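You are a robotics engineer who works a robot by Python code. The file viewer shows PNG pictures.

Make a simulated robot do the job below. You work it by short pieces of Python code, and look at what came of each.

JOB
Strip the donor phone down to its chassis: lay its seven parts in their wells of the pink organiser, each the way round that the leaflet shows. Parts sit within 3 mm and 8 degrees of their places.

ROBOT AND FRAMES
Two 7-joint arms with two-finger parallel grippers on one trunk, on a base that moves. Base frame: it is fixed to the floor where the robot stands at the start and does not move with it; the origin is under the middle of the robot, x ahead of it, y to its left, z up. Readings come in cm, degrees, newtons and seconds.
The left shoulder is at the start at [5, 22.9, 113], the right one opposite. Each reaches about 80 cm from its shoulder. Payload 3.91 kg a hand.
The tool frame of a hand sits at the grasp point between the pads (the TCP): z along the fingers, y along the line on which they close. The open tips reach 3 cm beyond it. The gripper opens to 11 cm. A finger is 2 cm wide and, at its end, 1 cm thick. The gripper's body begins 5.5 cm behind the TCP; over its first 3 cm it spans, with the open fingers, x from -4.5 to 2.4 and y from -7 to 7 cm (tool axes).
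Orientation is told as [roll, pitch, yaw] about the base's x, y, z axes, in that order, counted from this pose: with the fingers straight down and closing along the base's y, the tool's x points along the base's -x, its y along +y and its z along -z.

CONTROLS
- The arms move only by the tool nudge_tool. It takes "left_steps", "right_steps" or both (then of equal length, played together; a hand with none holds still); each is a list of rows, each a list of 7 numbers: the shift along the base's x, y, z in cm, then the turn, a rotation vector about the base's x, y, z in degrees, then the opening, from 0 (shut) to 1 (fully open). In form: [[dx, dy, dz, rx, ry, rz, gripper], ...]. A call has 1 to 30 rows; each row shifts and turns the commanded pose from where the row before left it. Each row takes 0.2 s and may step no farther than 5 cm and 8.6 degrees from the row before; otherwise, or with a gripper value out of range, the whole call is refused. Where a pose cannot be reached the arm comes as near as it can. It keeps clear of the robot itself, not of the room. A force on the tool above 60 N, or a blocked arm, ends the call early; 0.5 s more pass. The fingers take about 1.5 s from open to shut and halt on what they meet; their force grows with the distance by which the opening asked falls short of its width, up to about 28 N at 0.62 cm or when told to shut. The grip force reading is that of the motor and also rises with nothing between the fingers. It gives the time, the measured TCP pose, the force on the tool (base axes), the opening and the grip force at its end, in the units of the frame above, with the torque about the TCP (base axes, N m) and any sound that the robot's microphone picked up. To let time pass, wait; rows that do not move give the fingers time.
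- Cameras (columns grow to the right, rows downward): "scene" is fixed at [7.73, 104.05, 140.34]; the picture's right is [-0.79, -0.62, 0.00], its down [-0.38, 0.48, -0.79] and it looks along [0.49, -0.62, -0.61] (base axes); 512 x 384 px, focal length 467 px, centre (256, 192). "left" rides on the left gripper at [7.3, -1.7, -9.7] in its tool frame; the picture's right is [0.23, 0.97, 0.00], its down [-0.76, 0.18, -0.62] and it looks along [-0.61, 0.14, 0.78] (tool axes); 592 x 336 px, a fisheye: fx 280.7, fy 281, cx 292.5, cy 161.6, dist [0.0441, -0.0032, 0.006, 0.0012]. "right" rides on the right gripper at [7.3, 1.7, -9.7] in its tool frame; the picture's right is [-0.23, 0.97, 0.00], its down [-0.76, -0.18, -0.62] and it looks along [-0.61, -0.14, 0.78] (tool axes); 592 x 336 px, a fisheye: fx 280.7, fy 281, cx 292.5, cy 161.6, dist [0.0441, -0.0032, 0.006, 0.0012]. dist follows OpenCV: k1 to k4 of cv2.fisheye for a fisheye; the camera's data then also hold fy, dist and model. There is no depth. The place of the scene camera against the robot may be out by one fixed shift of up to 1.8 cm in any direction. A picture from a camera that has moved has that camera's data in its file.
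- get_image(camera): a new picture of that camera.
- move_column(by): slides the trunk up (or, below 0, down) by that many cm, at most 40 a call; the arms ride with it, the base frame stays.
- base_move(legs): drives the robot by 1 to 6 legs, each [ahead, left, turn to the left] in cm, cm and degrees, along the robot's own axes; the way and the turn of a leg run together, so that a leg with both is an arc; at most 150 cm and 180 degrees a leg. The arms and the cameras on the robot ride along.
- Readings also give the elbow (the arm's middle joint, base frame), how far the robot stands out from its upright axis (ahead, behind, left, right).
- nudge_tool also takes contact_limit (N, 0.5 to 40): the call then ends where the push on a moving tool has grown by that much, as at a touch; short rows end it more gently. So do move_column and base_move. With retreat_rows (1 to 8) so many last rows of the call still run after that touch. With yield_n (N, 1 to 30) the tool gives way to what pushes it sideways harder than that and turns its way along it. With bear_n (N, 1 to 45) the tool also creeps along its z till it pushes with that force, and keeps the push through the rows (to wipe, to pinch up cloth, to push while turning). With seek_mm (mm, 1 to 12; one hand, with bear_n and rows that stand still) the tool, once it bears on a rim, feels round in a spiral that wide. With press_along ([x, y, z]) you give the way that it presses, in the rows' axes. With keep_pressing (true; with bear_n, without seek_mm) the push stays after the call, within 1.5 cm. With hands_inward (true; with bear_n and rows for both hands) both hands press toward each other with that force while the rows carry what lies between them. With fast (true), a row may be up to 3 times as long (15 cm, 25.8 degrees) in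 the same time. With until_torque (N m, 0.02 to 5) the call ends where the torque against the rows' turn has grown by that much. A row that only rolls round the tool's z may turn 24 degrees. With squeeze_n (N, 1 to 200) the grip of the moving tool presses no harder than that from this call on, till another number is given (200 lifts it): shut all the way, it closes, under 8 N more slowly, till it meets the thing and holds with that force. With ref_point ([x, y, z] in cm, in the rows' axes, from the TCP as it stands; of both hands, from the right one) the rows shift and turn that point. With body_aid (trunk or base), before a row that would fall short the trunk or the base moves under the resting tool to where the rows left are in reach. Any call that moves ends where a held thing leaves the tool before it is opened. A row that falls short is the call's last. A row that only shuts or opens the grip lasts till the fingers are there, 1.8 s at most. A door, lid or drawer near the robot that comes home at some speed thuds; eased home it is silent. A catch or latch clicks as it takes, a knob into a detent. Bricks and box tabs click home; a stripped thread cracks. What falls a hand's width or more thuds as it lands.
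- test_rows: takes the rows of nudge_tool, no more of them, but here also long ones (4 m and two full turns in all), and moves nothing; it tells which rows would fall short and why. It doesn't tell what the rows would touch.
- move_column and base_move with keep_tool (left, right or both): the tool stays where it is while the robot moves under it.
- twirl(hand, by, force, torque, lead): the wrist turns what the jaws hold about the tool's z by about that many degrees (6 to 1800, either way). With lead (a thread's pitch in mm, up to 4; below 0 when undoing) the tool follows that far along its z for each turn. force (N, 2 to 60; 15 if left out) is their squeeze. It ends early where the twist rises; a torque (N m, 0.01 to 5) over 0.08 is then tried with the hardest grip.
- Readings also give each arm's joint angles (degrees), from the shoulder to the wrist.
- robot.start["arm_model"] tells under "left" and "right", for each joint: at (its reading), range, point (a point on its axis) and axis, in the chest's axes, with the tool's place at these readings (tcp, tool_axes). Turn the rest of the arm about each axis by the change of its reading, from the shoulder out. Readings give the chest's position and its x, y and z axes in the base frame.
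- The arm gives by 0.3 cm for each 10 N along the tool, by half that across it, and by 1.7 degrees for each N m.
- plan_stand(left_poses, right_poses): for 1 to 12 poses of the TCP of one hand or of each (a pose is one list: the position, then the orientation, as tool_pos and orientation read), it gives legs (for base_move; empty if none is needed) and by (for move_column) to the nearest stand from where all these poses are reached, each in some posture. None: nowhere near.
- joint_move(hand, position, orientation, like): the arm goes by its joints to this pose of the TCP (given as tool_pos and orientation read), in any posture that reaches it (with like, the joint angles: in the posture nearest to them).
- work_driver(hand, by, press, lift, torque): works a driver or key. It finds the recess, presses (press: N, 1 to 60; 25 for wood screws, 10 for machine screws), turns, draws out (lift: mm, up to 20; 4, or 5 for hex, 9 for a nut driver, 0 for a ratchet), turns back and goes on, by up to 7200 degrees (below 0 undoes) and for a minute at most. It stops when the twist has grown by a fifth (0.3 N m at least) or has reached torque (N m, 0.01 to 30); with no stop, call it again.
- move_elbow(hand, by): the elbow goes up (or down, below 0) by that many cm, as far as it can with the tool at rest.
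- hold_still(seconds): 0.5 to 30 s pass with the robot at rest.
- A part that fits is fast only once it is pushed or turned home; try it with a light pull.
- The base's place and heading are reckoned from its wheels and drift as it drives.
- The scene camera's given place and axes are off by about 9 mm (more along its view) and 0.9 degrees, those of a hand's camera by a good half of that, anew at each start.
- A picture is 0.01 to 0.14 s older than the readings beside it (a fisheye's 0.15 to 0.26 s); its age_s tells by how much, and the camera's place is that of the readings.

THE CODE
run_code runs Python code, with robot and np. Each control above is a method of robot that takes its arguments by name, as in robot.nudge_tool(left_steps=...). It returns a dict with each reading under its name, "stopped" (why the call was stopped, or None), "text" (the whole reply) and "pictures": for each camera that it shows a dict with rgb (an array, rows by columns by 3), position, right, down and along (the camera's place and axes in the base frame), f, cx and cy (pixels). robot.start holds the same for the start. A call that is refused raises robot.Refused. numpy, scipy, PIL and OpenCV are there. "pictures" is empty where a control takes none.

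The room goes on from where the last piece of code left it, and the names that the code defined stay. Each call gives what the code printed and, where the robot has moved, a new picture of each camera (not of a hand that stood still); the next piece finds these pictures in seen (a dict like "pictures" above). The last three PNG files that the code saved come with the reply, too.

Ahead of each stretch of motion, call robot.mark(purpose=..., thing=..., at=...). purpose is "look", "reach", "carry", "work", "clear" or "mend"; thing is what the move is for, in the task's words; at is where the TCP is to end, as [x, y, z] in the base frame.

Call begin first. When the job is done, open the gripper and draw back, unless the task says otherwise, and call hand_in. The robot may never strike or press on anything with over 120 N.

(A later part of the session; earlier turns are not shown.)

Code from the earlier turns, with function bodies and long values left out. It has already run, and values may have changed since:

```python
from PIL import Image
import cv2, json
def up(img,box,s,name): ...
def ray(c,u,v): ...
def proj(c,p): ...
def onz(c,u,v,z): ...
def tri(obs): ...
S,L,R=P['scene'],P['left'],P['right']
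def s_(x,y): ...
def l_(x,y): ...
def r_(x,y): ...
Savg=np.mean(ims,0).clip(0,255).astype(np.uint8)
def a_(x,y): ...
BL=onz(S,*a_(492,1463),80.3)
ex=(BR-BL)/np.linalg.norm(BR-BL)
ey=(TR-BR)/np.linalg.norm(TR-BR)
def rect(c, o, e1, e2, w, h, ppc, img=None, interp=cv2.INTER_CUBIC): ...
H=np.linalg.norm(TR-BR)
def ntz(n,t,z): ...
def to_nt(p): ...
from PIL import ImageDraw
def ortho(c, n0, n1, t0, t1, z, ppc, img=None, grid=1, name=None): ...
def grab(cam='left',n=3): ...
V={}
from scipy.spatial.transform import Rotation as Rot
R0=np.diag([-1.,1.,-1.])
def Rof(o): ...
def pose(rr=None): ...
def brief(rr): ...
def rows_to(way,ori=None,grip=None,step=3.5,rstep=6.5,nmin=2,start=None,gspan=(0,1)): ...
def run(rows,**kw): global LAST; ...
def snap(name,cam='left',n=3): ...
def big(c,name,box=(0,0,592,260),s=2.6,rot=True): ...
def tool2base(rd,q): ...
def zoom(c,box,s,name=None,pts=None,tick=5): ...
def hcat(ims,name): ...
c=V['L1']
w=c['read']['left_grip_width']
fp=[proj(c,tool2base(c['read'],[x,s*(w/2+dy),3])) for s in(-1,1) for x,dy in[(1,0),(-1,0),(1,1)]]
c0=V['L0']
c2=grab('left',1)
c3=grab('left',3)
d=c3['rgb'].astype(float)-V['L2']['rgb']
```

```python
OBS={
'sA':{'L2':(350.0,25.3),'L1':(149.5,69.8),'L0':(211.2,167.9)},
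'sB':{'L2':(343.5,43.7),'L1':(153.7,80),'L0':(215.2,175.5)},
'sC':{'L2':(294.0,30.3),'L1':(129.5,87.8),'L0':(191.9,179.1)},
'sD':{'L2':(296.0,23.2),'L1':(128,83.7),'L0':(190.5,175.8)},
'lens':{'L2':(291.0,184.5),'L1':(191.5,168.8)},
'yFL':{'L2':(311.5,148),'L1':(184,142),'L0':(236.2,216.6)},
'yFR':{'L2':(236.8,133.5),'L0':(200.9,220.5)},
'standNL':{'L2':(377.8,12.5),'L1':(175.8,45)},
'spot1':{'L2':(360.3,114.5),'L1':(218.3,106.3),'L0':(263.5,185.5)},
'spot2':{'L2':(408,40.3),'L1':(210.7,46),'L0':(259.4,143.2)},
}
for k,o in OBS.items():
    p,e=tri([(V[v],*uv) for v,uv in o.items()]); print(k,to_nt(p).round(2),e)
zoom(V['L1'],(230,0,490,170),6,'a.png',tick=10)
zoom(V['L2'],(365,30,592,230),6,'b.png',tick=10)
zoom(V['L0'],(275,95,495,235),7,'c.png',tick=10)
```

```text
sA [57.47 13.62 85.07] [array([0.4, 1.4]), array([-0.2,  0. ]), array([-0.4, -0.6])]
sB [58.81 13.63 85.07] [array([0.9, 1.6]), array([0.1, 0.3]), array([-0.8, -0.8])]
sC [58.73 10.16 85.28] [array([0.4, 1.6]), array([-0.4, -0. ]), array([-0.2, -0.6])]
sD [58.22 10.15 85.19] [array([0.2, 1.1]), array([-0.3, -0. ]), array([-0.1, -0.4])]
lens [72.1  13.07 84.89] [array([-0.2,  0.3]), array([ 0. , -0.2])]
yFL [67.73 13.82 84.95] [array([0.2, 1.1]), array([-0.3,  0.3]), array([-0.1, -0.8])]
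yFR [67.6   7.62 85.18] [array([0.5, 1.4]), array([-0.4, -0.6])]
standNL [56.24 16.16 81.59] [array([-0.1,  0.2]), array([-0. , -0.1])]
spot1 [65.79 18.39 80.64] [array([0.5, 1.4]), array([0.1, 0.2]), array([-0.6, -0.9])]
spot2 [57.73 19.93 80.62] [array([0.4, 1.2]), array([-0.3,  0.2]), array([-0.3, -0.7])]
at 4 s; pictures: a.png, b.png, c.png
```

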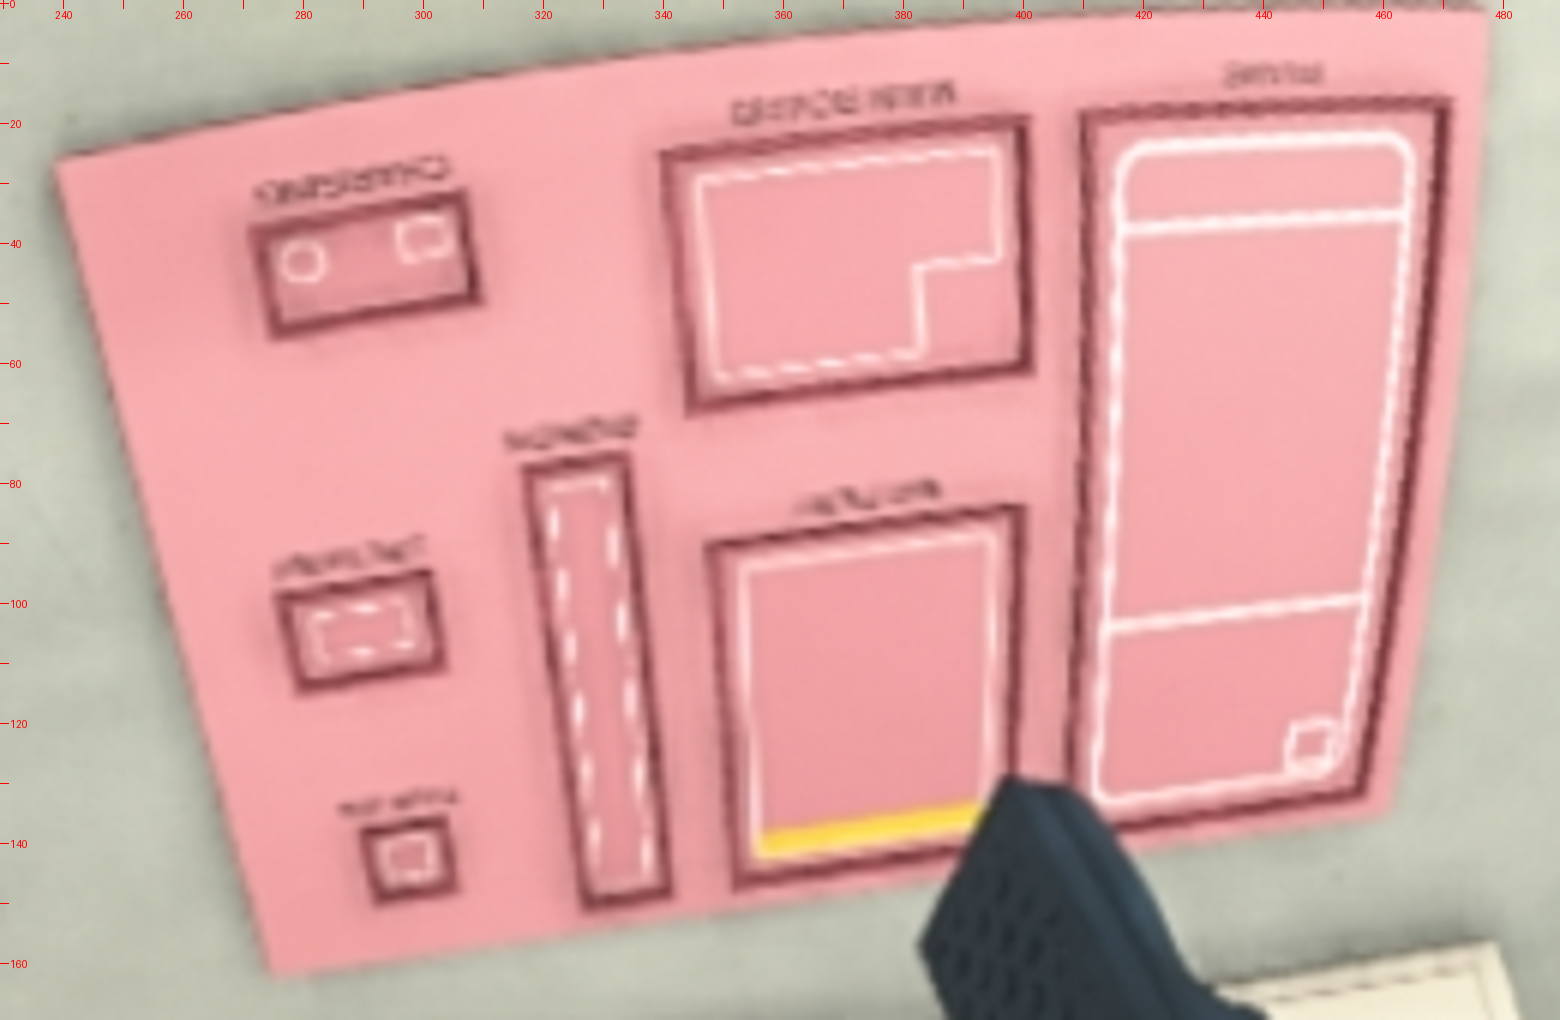

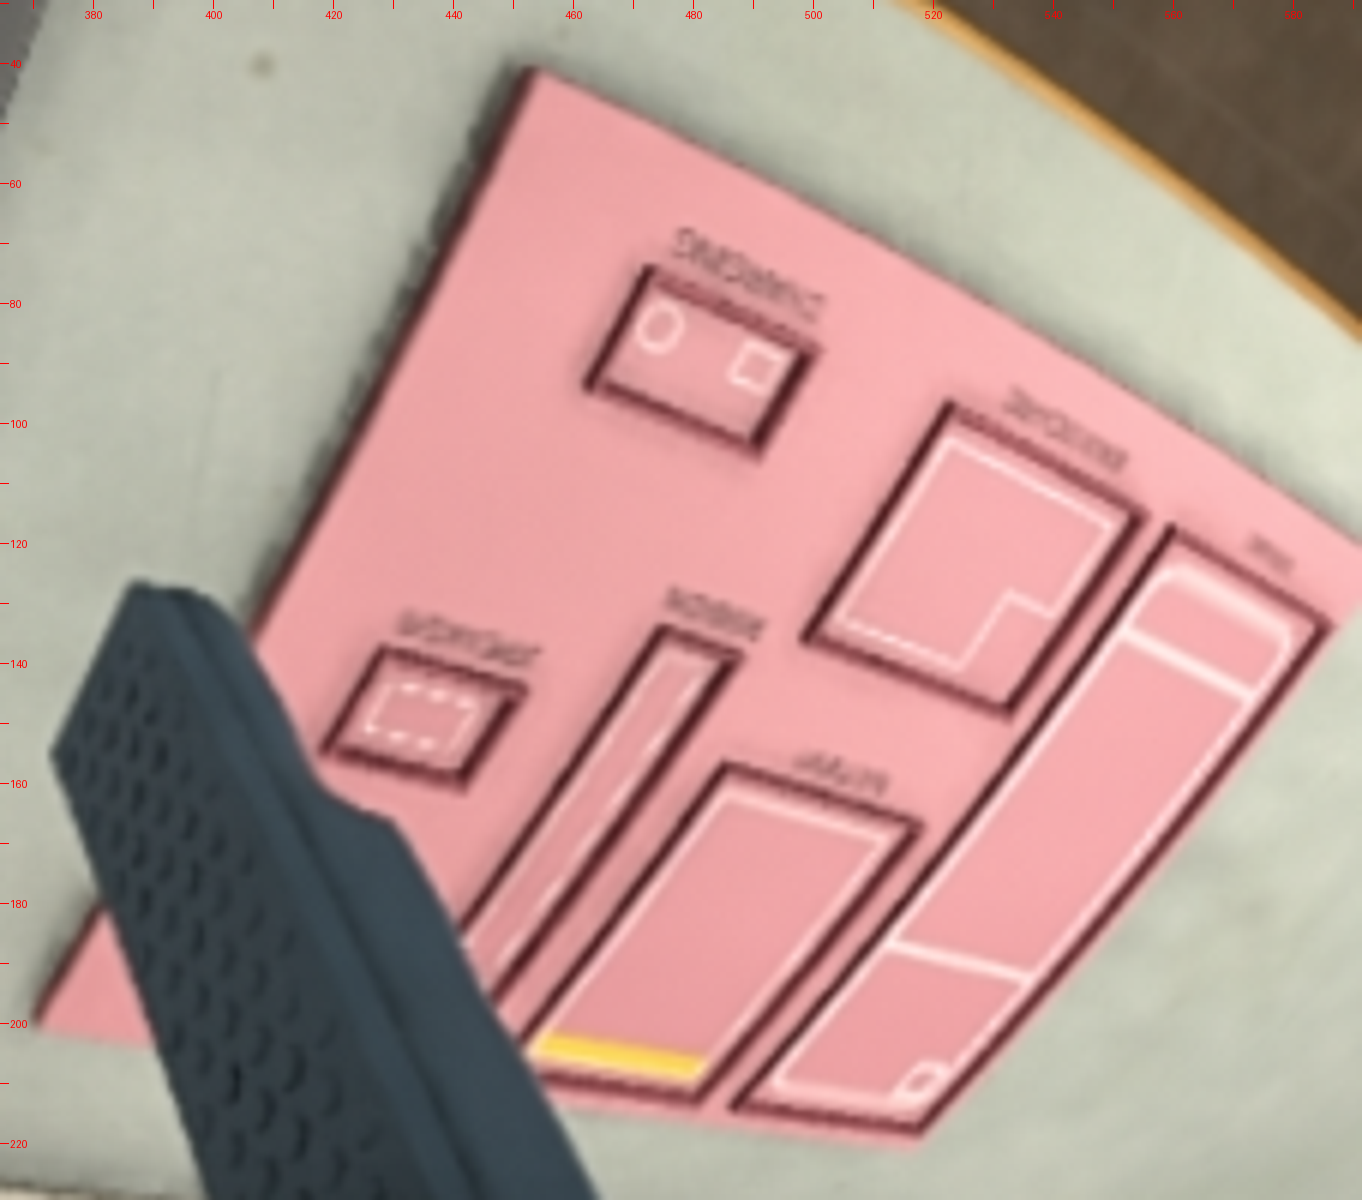

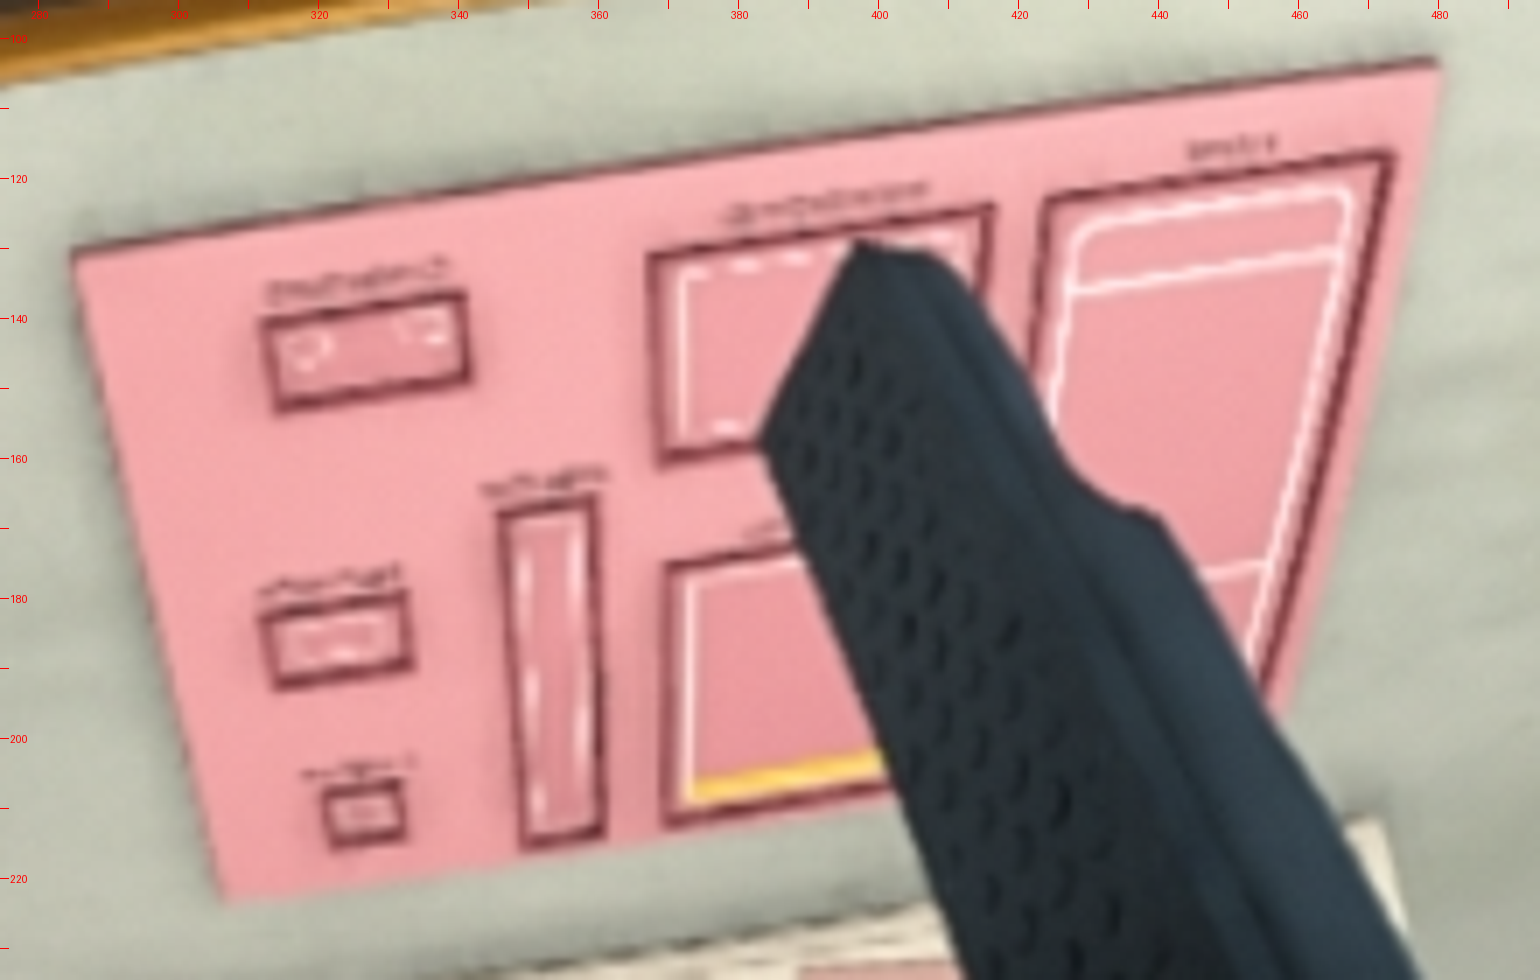

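```python
from scipy.optimize import least_squares
OBS.update({
'm_chO':{'L1':(280,43),'L2':(474.3,84.3),'L0':(318.5,144.5)},
'm_chS':{'L1':(300.2,39.5),'L2':(490.7,90.7),'L0':(335.2,141.4)},
'm_notch':{'L1':(382.3,44.2),'L2':(532.8,128.7)},
'm_mbNR':{'L1':(346,29.8),'L2':(522.5,102.8),'L0':(372.1,133.4)},
'm_mbNL':{'L1':(395.7,24.5),'L2':(550.2,116.7)},
'm_f1R':{'L1':(416,38),'L2':(551.3,134.7),'L0':(427.1,136.2)},
'm_f1L':{'L1':(464,35),'L2':(573.3,146.2),'L0':(465.9,130.6)},
'm_f2R':{'L1':(414.2,104.2),'L2':(512.2,186.8)},
'm_f2L':{'L1':(457.2,99.2),'L2':(536.5,192.8),'L0':(455.6,175.2)},
'm_fcam':{'L1':(448,123.7),'L2':(518.2,209.8)},
'm_bNR':{'L1':(353.5,94.7),'L2':(485.8,161.5),'L0':(373.1,177.8)},
'm_spk':{'L1':(290,104.8),'L2':(434.5,149)},
'm_FR':{'L1':(274.8,162.3),'L2':(370.8,200.3),'L0':(306.5,223.5)},
'm_NR':{'L1':(239,26.7),'L2':(454,40.5),'L0':(284.9,132)},
})
CP=np.array([7.3,-1.7,-9.7])
CR=np.array([[0.2268,0.9739,0],[-0.7618,0.1774,-0.6230],[-0.6067,0.1413,0.7823]]).T
u_,_,v_=np.linalg.svd(CR); CR=u_@v_
def toolpose_meas(c):
    # mean of the tool reading and of the pose that the camera data imply
    p,Rr=pose(c['read']); M1=Rr.as_matrix()@R0
    Mc=np.stack([c['right'],c['down'],c['along']],1); M2=Mc@CR.T
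    M=Rot.from_matrix([M1,M2]).mean().as_matrix()
    p2=c['position']-M@CP
    return (p+p2)/2,M
def mkcam(c,p,M,mount):
    d=dict(c); Mc=M@Rot.from_rotvec(mount[3:6],degrees=True).as_matrix()@CR
    d['position']=p+M@(CP+mount[:3]); d['right'],d['down'],d['along']=Mc.T; d['tp']=p; d['tM']=M
    return d
FING={'L1':[(177.5,86),(176.5,120),(396.7,128.5),(383,157.3)],'L2':[(189.2,87.7),(188.3,121.5),(386,125.8),(372.8,155)]}
def bundle(views,useF=False,verbose=True):
    names=[k for k,o in OBS.items() if sum(v in views for v in o)>=2]
    T={v:toolpose_meas(V[v]) for v in views}
    P0=np.array([tri([(V[v],*uv) for v,uv in OBS[k].items() if v in views])[0] for k in names])
    nvw=len(views); x0=np.r_[np.zeros(6+6*nvw),81.0,P0.ravel()]
    ism=np.array([k.startswith('m_') for k in names])
    def cams(x):
        out={}
        for i,v in enumerate(views):
            e=x[6+6*i:12+6*i]; p,M=T[v]
            out[v]=mkcam(V[v],p+e[:3],Rot.from_rotvec(e[3:],degrees=True).as_matrix()@M,x[:6])
        return out
    def res(x):
        C=cams(x); Pp=x[7+6*nvw:].reshape(-1,3); out=[x[:3]/0.35,x[3:6]/0.4,(Pp[ism,2]-x[6+6*nvw])/0.01]
        for i,v in enumerate(views):
            e=x[6+6*i:12+6*i]; sg=[.3,.3,.06,.1,.1,.3] if v=='L0' else [.06,.06,.06,.1,.1,.1]
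            out.append(e/sg)
            idx=[j for j,k in enumerate(names) if v in OBS[k]]
            out.append(((proj(C[v],Pp[idx])-np.array([OBS[names[j]][v] for j in idx]))/0.35).ravel())
        return np.concatenate(out)
    s=least_squares(res,x0,loss='soft_l1',f_scale=2); x=s.x
    cov=np.linalg.inv(s.jac.T@s.jac)
    C=cams(x); PT={k:p for k,p in zip(names,x[7+6*nvw:].reshape(-1,3))}
    if verbose:
        print('cost',s.cost,'mount',x[:6].round(2),'+-',np.sqrt(np.diag(cov))[:6].round(2),'mat z',x[6+6*nvw].round(2))
        for i,v in enumerate(views): print(v,x[6+6*i:12+6*i].round(2))
        for k in names: print(k,to_nt(PT[k]).round(2),max(np.abs(proj(C[v],PT[k])-uv).max() for v,uv in OBS[k].items() if v in views).round(1))
    return x[:6],C,PT,x[6+6*nvw]
MOUNT,C,PT,ZM=bundle(['L0','L1','L2'])
def in_tool(c,u,v,z=3.0):
    d=c['tM'].T@ray(c,u,v); o=c['tM'].T@(c['position']-c['tp']); return o+d*(z-o[2])/d[2]
for v in FING: print(v,[in_tool(C[v],*uv).round(2) for uv in FING[v]])
```

```text
cost 23.417332840183718 mount [-0.17 -0.12 -0.   -0.41  0.23  0.23] +- [0.32 0.29 0.35 0.15 0.15 0.3 ] mat z 80.93
L0 [-0.06 -0.07 -0.04 -0.01  0.05  0.05]
L1 [-0.   -0.01  0.05 -0.06 -0.04  0.04]
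L2 [ 0.01  0.01 -0.01  0.09  0.05 -0.06]
sA [57.54 13.64 84.79] 0.2
sB [58.89 13.62 84.76] 0.5
sC [58.8  10.13 84.92] 0.2
sD [58.3  10.14 84.84] 0.3
lens [72.23 13.06 84.75] 0.3
yFL [67.88 13.8  84.66] 0.3
yFR [67.82  7.52 84.7 ] 0.0
standNL [56.33 16.27 81.45] 0.2
spot1 [65.9  18.43 80.38] 0.4
spot2 [57.8  20.03 80.4 ] 0.2
m_chO [59.25 28.29 80.93] 0.3
m_chS [59.22 30.66 80.93] 0.3
m_notch [61.21 40.2  80.93] 0.3
m_mbNR [58.92 36.   80.93] 0.4
m_mbNL [58.94 41.97 80.93] 0.4
m_f1R [60.87 44.52 80.93] 0.3
m_f1L [60.93 51.25 80.93] 0.4
m_f2R [70.03 44.44 80.93] 0.3
m_f2L [70.09 51.13 80.93] 0.1
m_fcam [74.   50.16 80.93] 0.1
m_bNR [67.33 36.11 80.93] 0.4
m_spk [67.39 27.88 80.93] 0.1
m_FR [76.21 23.85 80.93] 0.1
m_NR [56.28 24.05 80.93] 0.7
L1 [array([ 0.81, -6.21,  3.  ]), array([-1.23, -6.26,  3.  ]), array([0.85, 5.62, 3.  ]), array([-1.19,  5.66,  3.  ])]
L2 [array([ 0.81, -5.59,  3.  ]), array([-1.2 , -5.58,  3.  ]), array([0.86, 4.93, 3.  ]), array([-1.18,  4.97,  3.  ])]
at 4 s; pictures: none, as the robot has not moved
```

```python
for uv in [(64,197),(492,252),(200,223.5),(300,238)]:
    print(in_tool(C['L2'],*uv,-5.5).round(2))
ortho(C['L1'],55,78,22,55,ZM,45,None,1,'a.png')
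a=ortho(C['L2'],55,76,5,17,84.8,55,None,1); b=ortho(C['L1'],55,76,5,17,84.8,55,None,1)
hcat([a,b],'b.png')
def enh(c,g=0.55):
    d=dict(c); d['rgb']=(255*(c['rgb']/255.)**g).astype(np.uint8); return d
zoom(enh(dict(S,rgb=Savg)),(218,146,322,206),14,'c.png')
```

```text
[ 1.36 -6.8  -5.5 ]
[ 1.52  6.5  -5.5 ]
[ 1.52 -2.82 -5.5 ]
[ 1.55 -0.32 -5.5 ]
at 4 s; pictures: a.png, b.png, c.png
```

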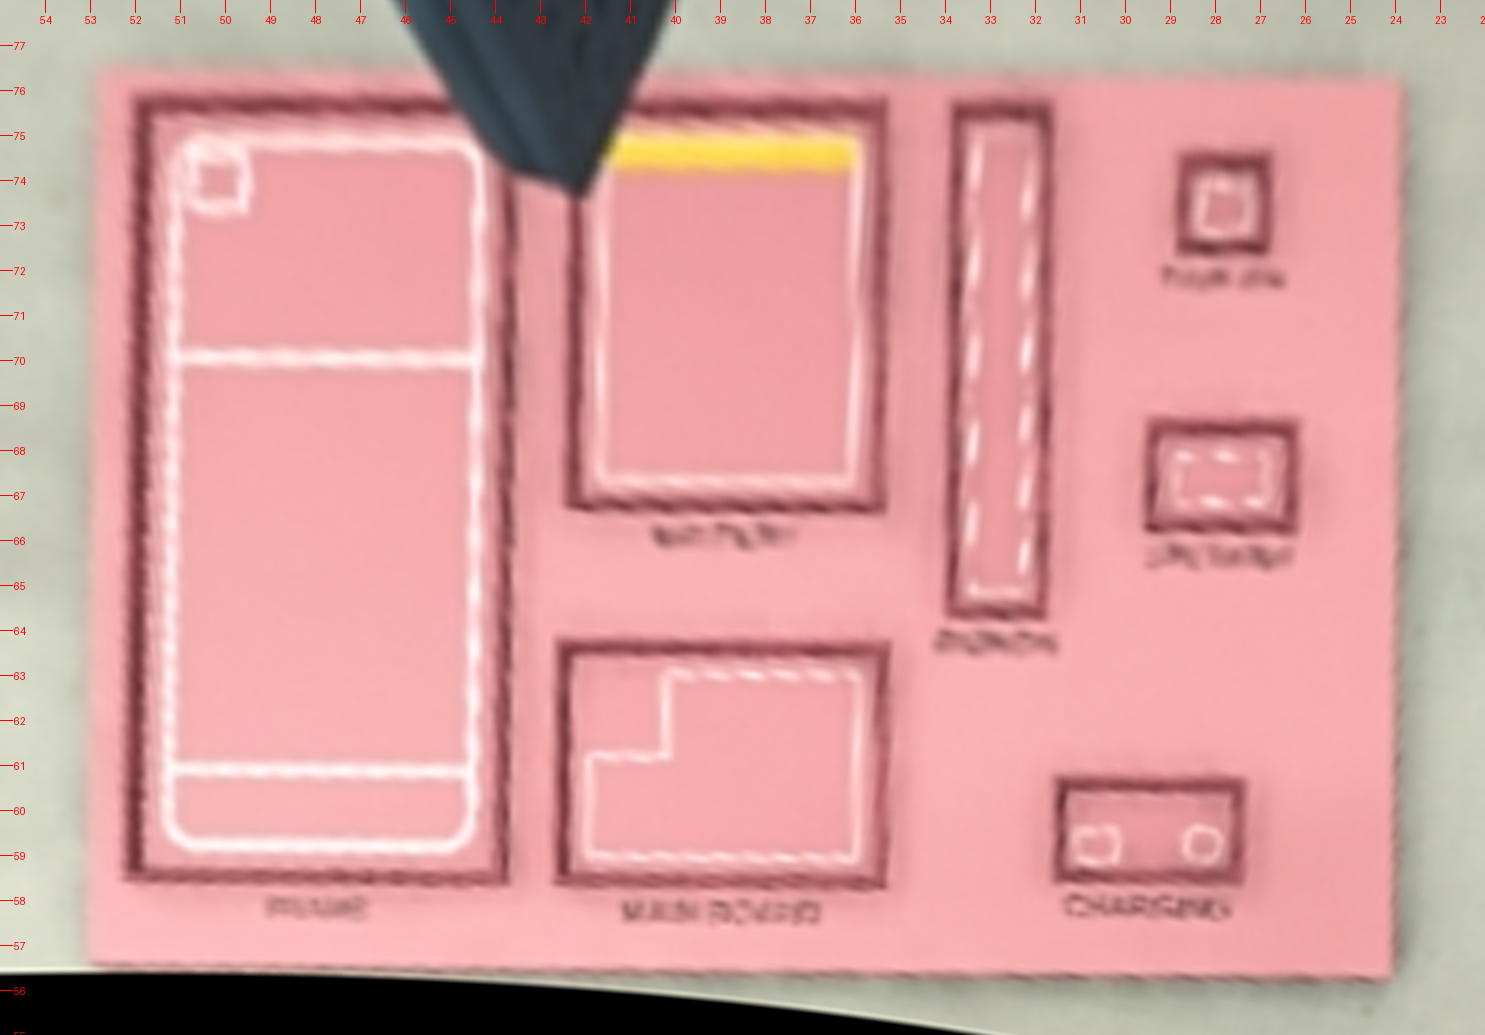

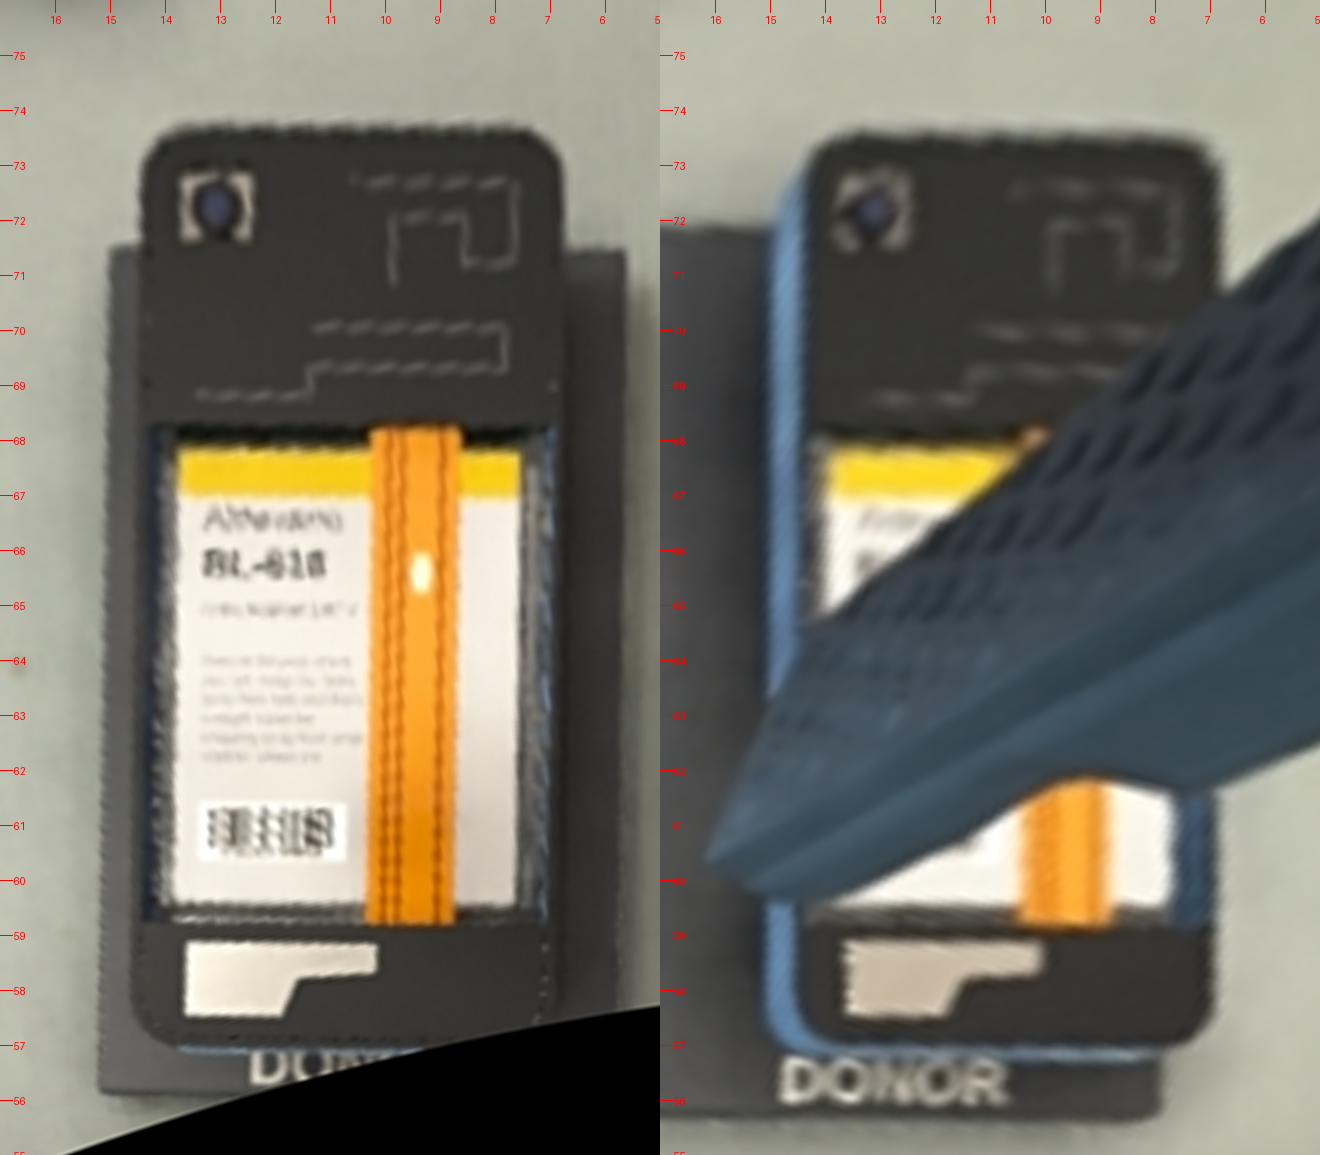

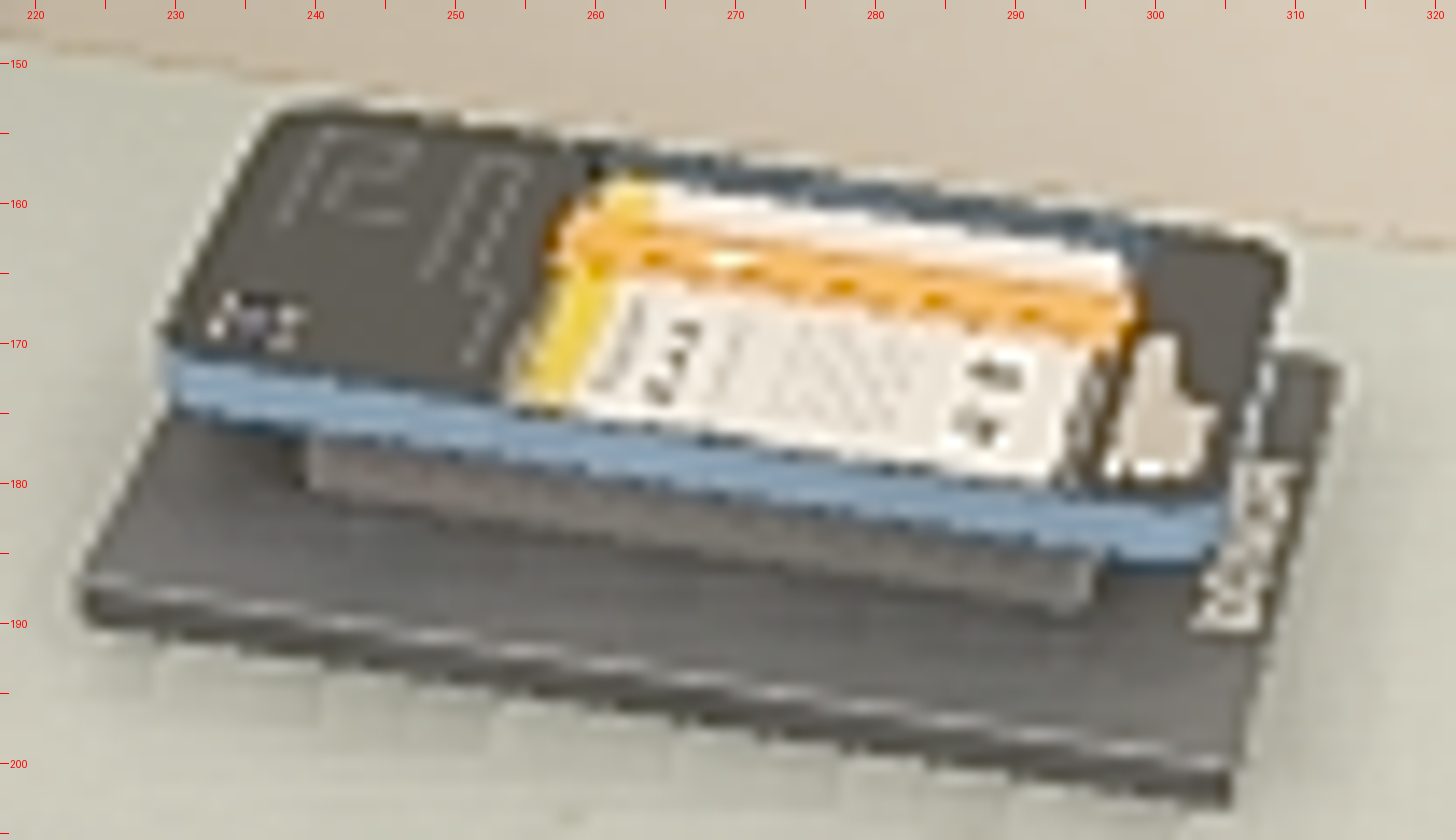

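```python
c8=grab('left',10); V['L2']['rgb']=c8['rgb']; C['L2']['rgb']=c8['rgb']
def enh(c,g=0.55,lo=0,hi=255):
    d=dict(c); d['rgb']=(255*(((c['rgb'].astype(float)-lo)/(hi-lo)).clip(0,1))**g).astype(np.uint8); return d
e=enh(C['L2'],0.8,20,130)
zoom(e,(215,0,385,110),9,'a.png')
zoom(e,(205,100,345,205),10,'b.png')
hcat([zoom(enh(C['L1'],0.8,20,190),(100,55,175,115),10),zoom(enh(C['L1'],0.8,20,190),(145,115,215,190),10)],'c.png')
```

```text
at 4 s; pictures: a.png, b.png, c.png
```

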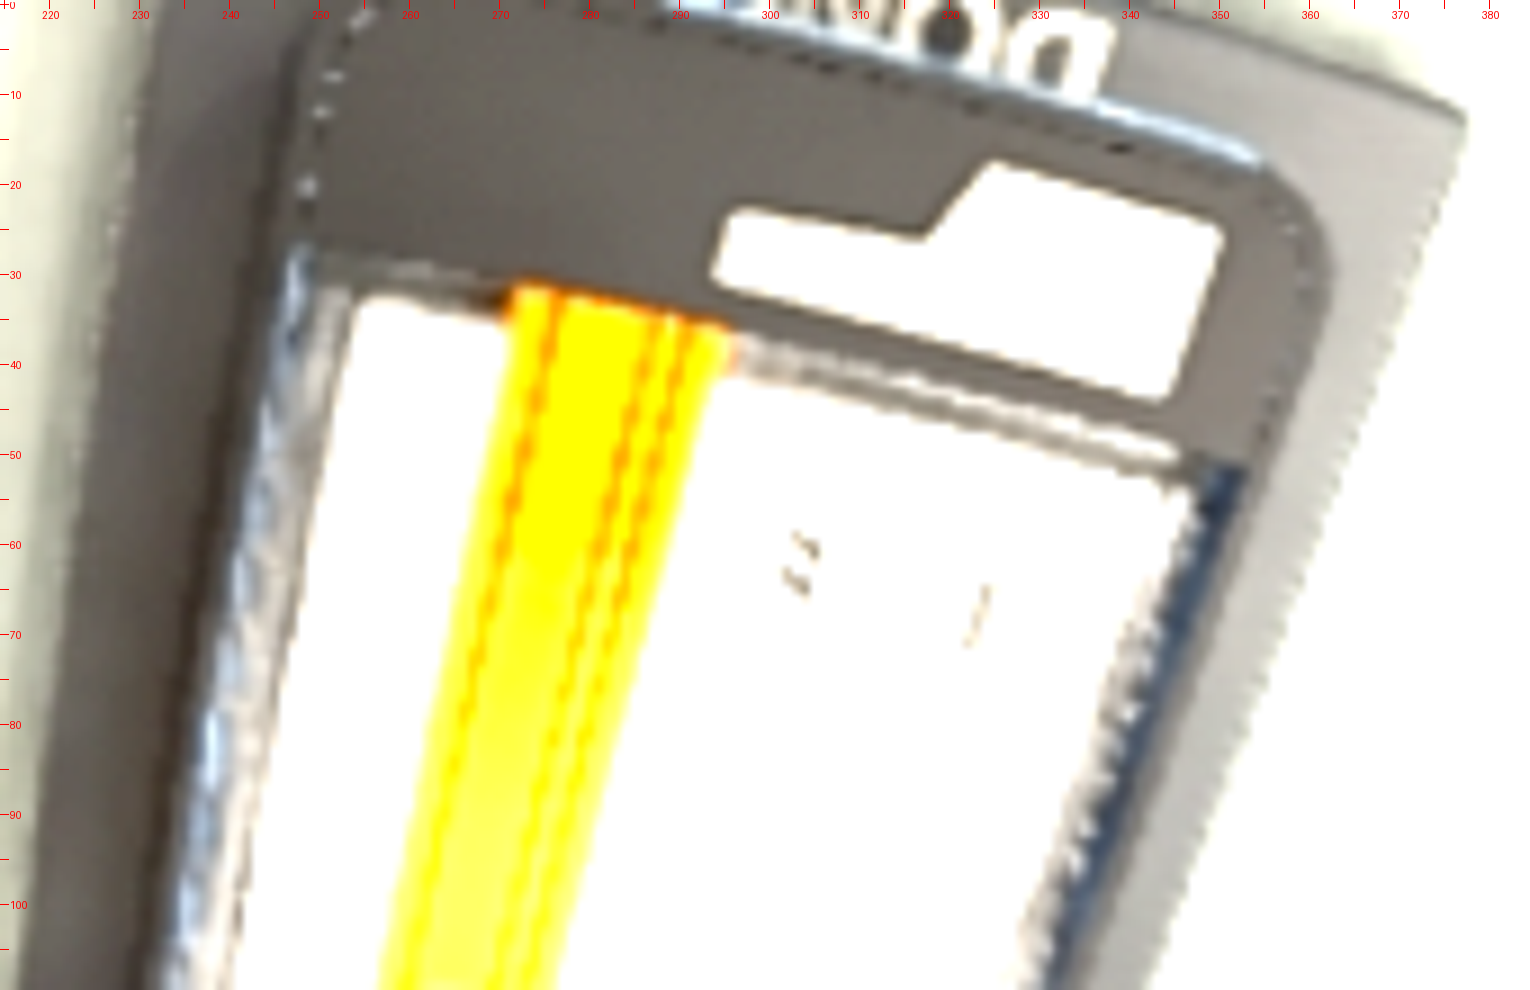

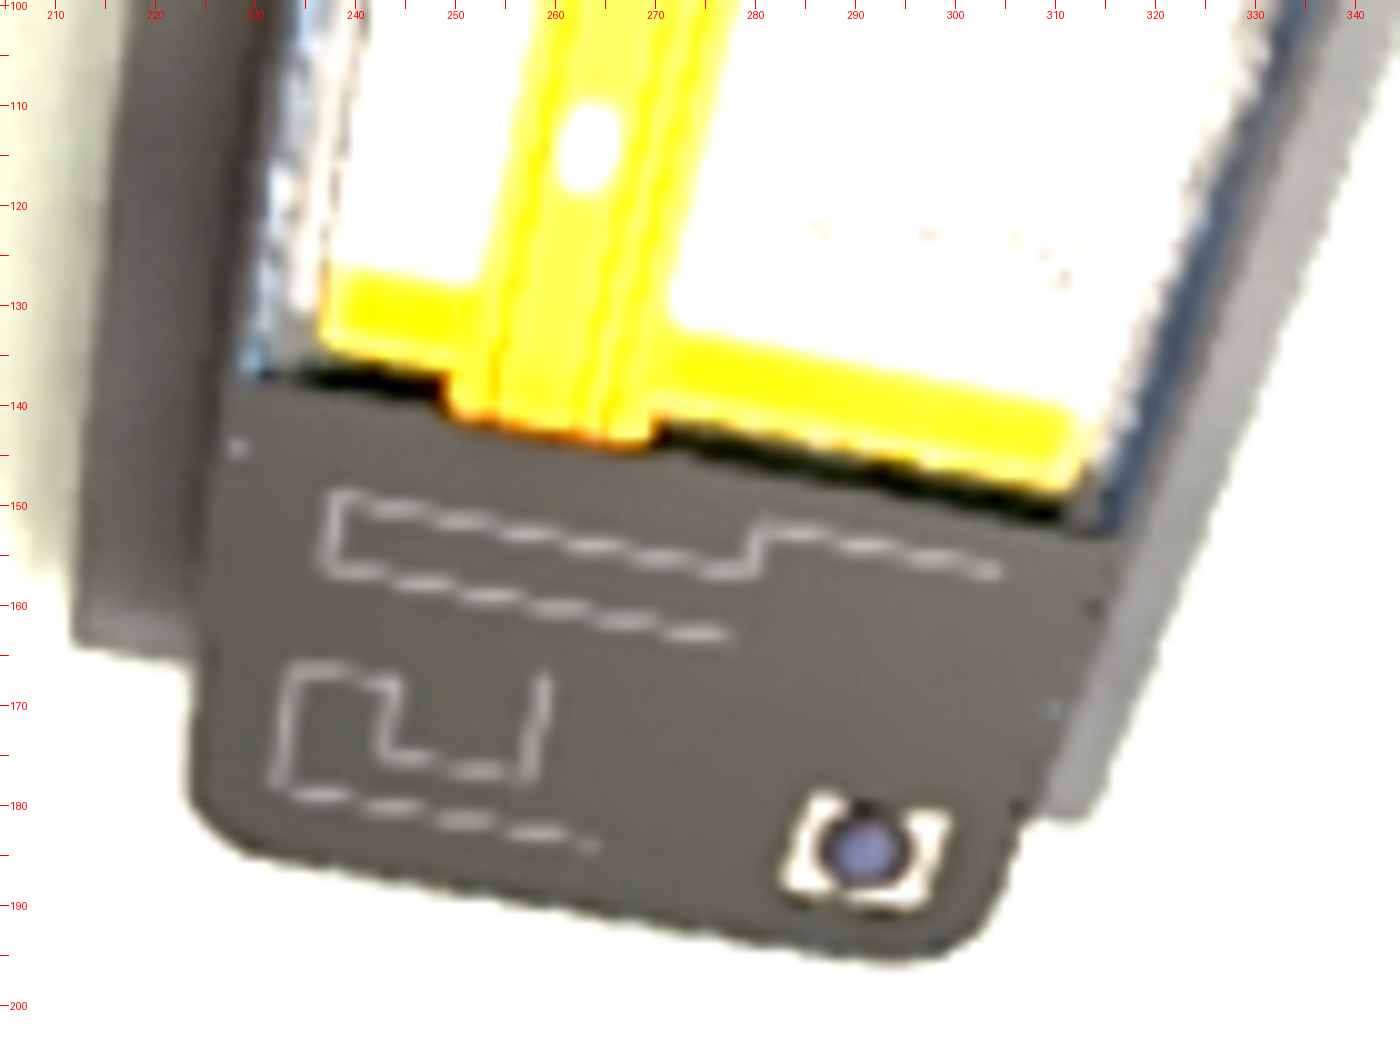

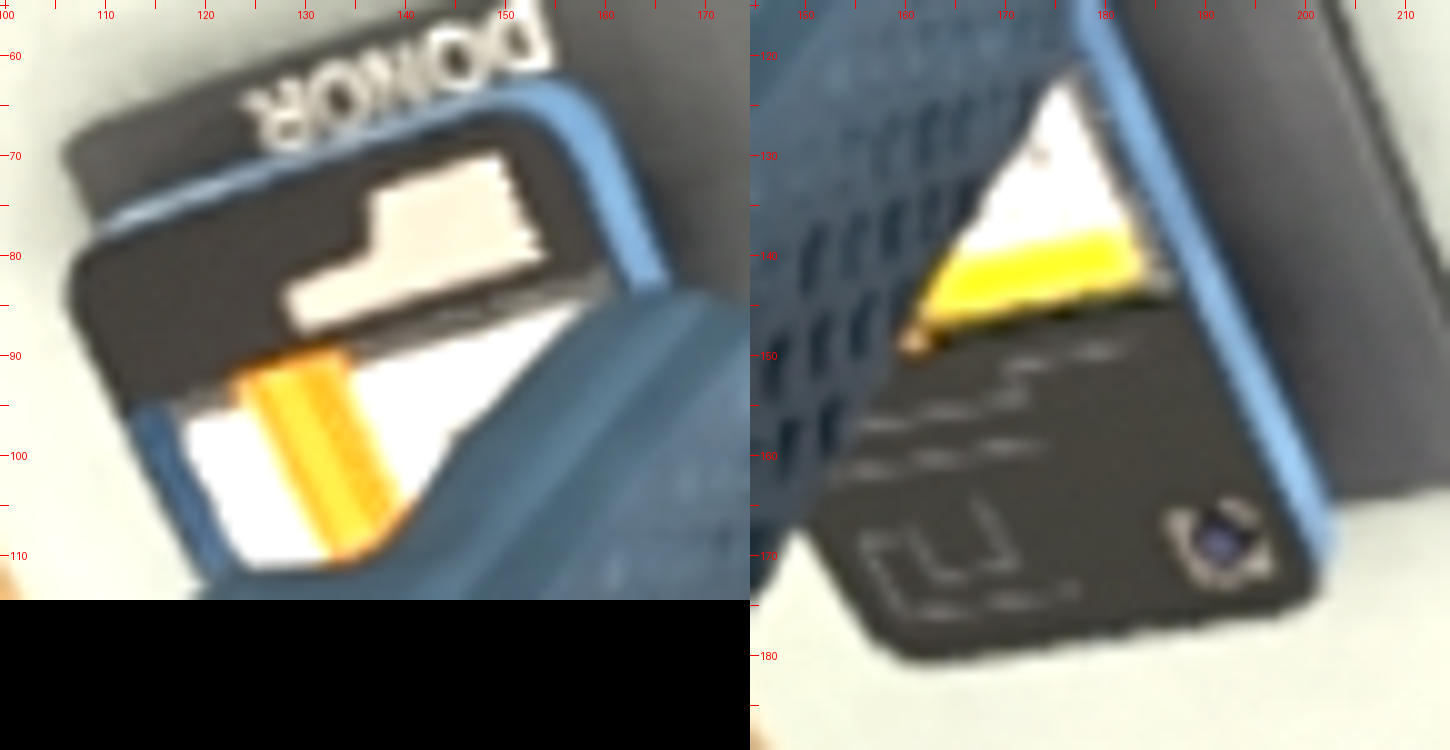

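```python
o=BL+H*ey
hcat([Image.fromarray(rect(C['L1'],o+18*ex-14*ey,ex,-ey,25,15,60,None,cv2.INTER_LANCZOS4))],'a.png')
Image.fromarray(rect(S,o+10*ex-2.5*ey,ex,-ey,12,12,90,Savg,cv2.INTER_LANCZOS4)).save('b.png')
zoom(dict(rgb=Savg),(40,120,110,220),12,'c.png')
```

```text
at 4 s; pictures: a.png, b.png, c.png
```

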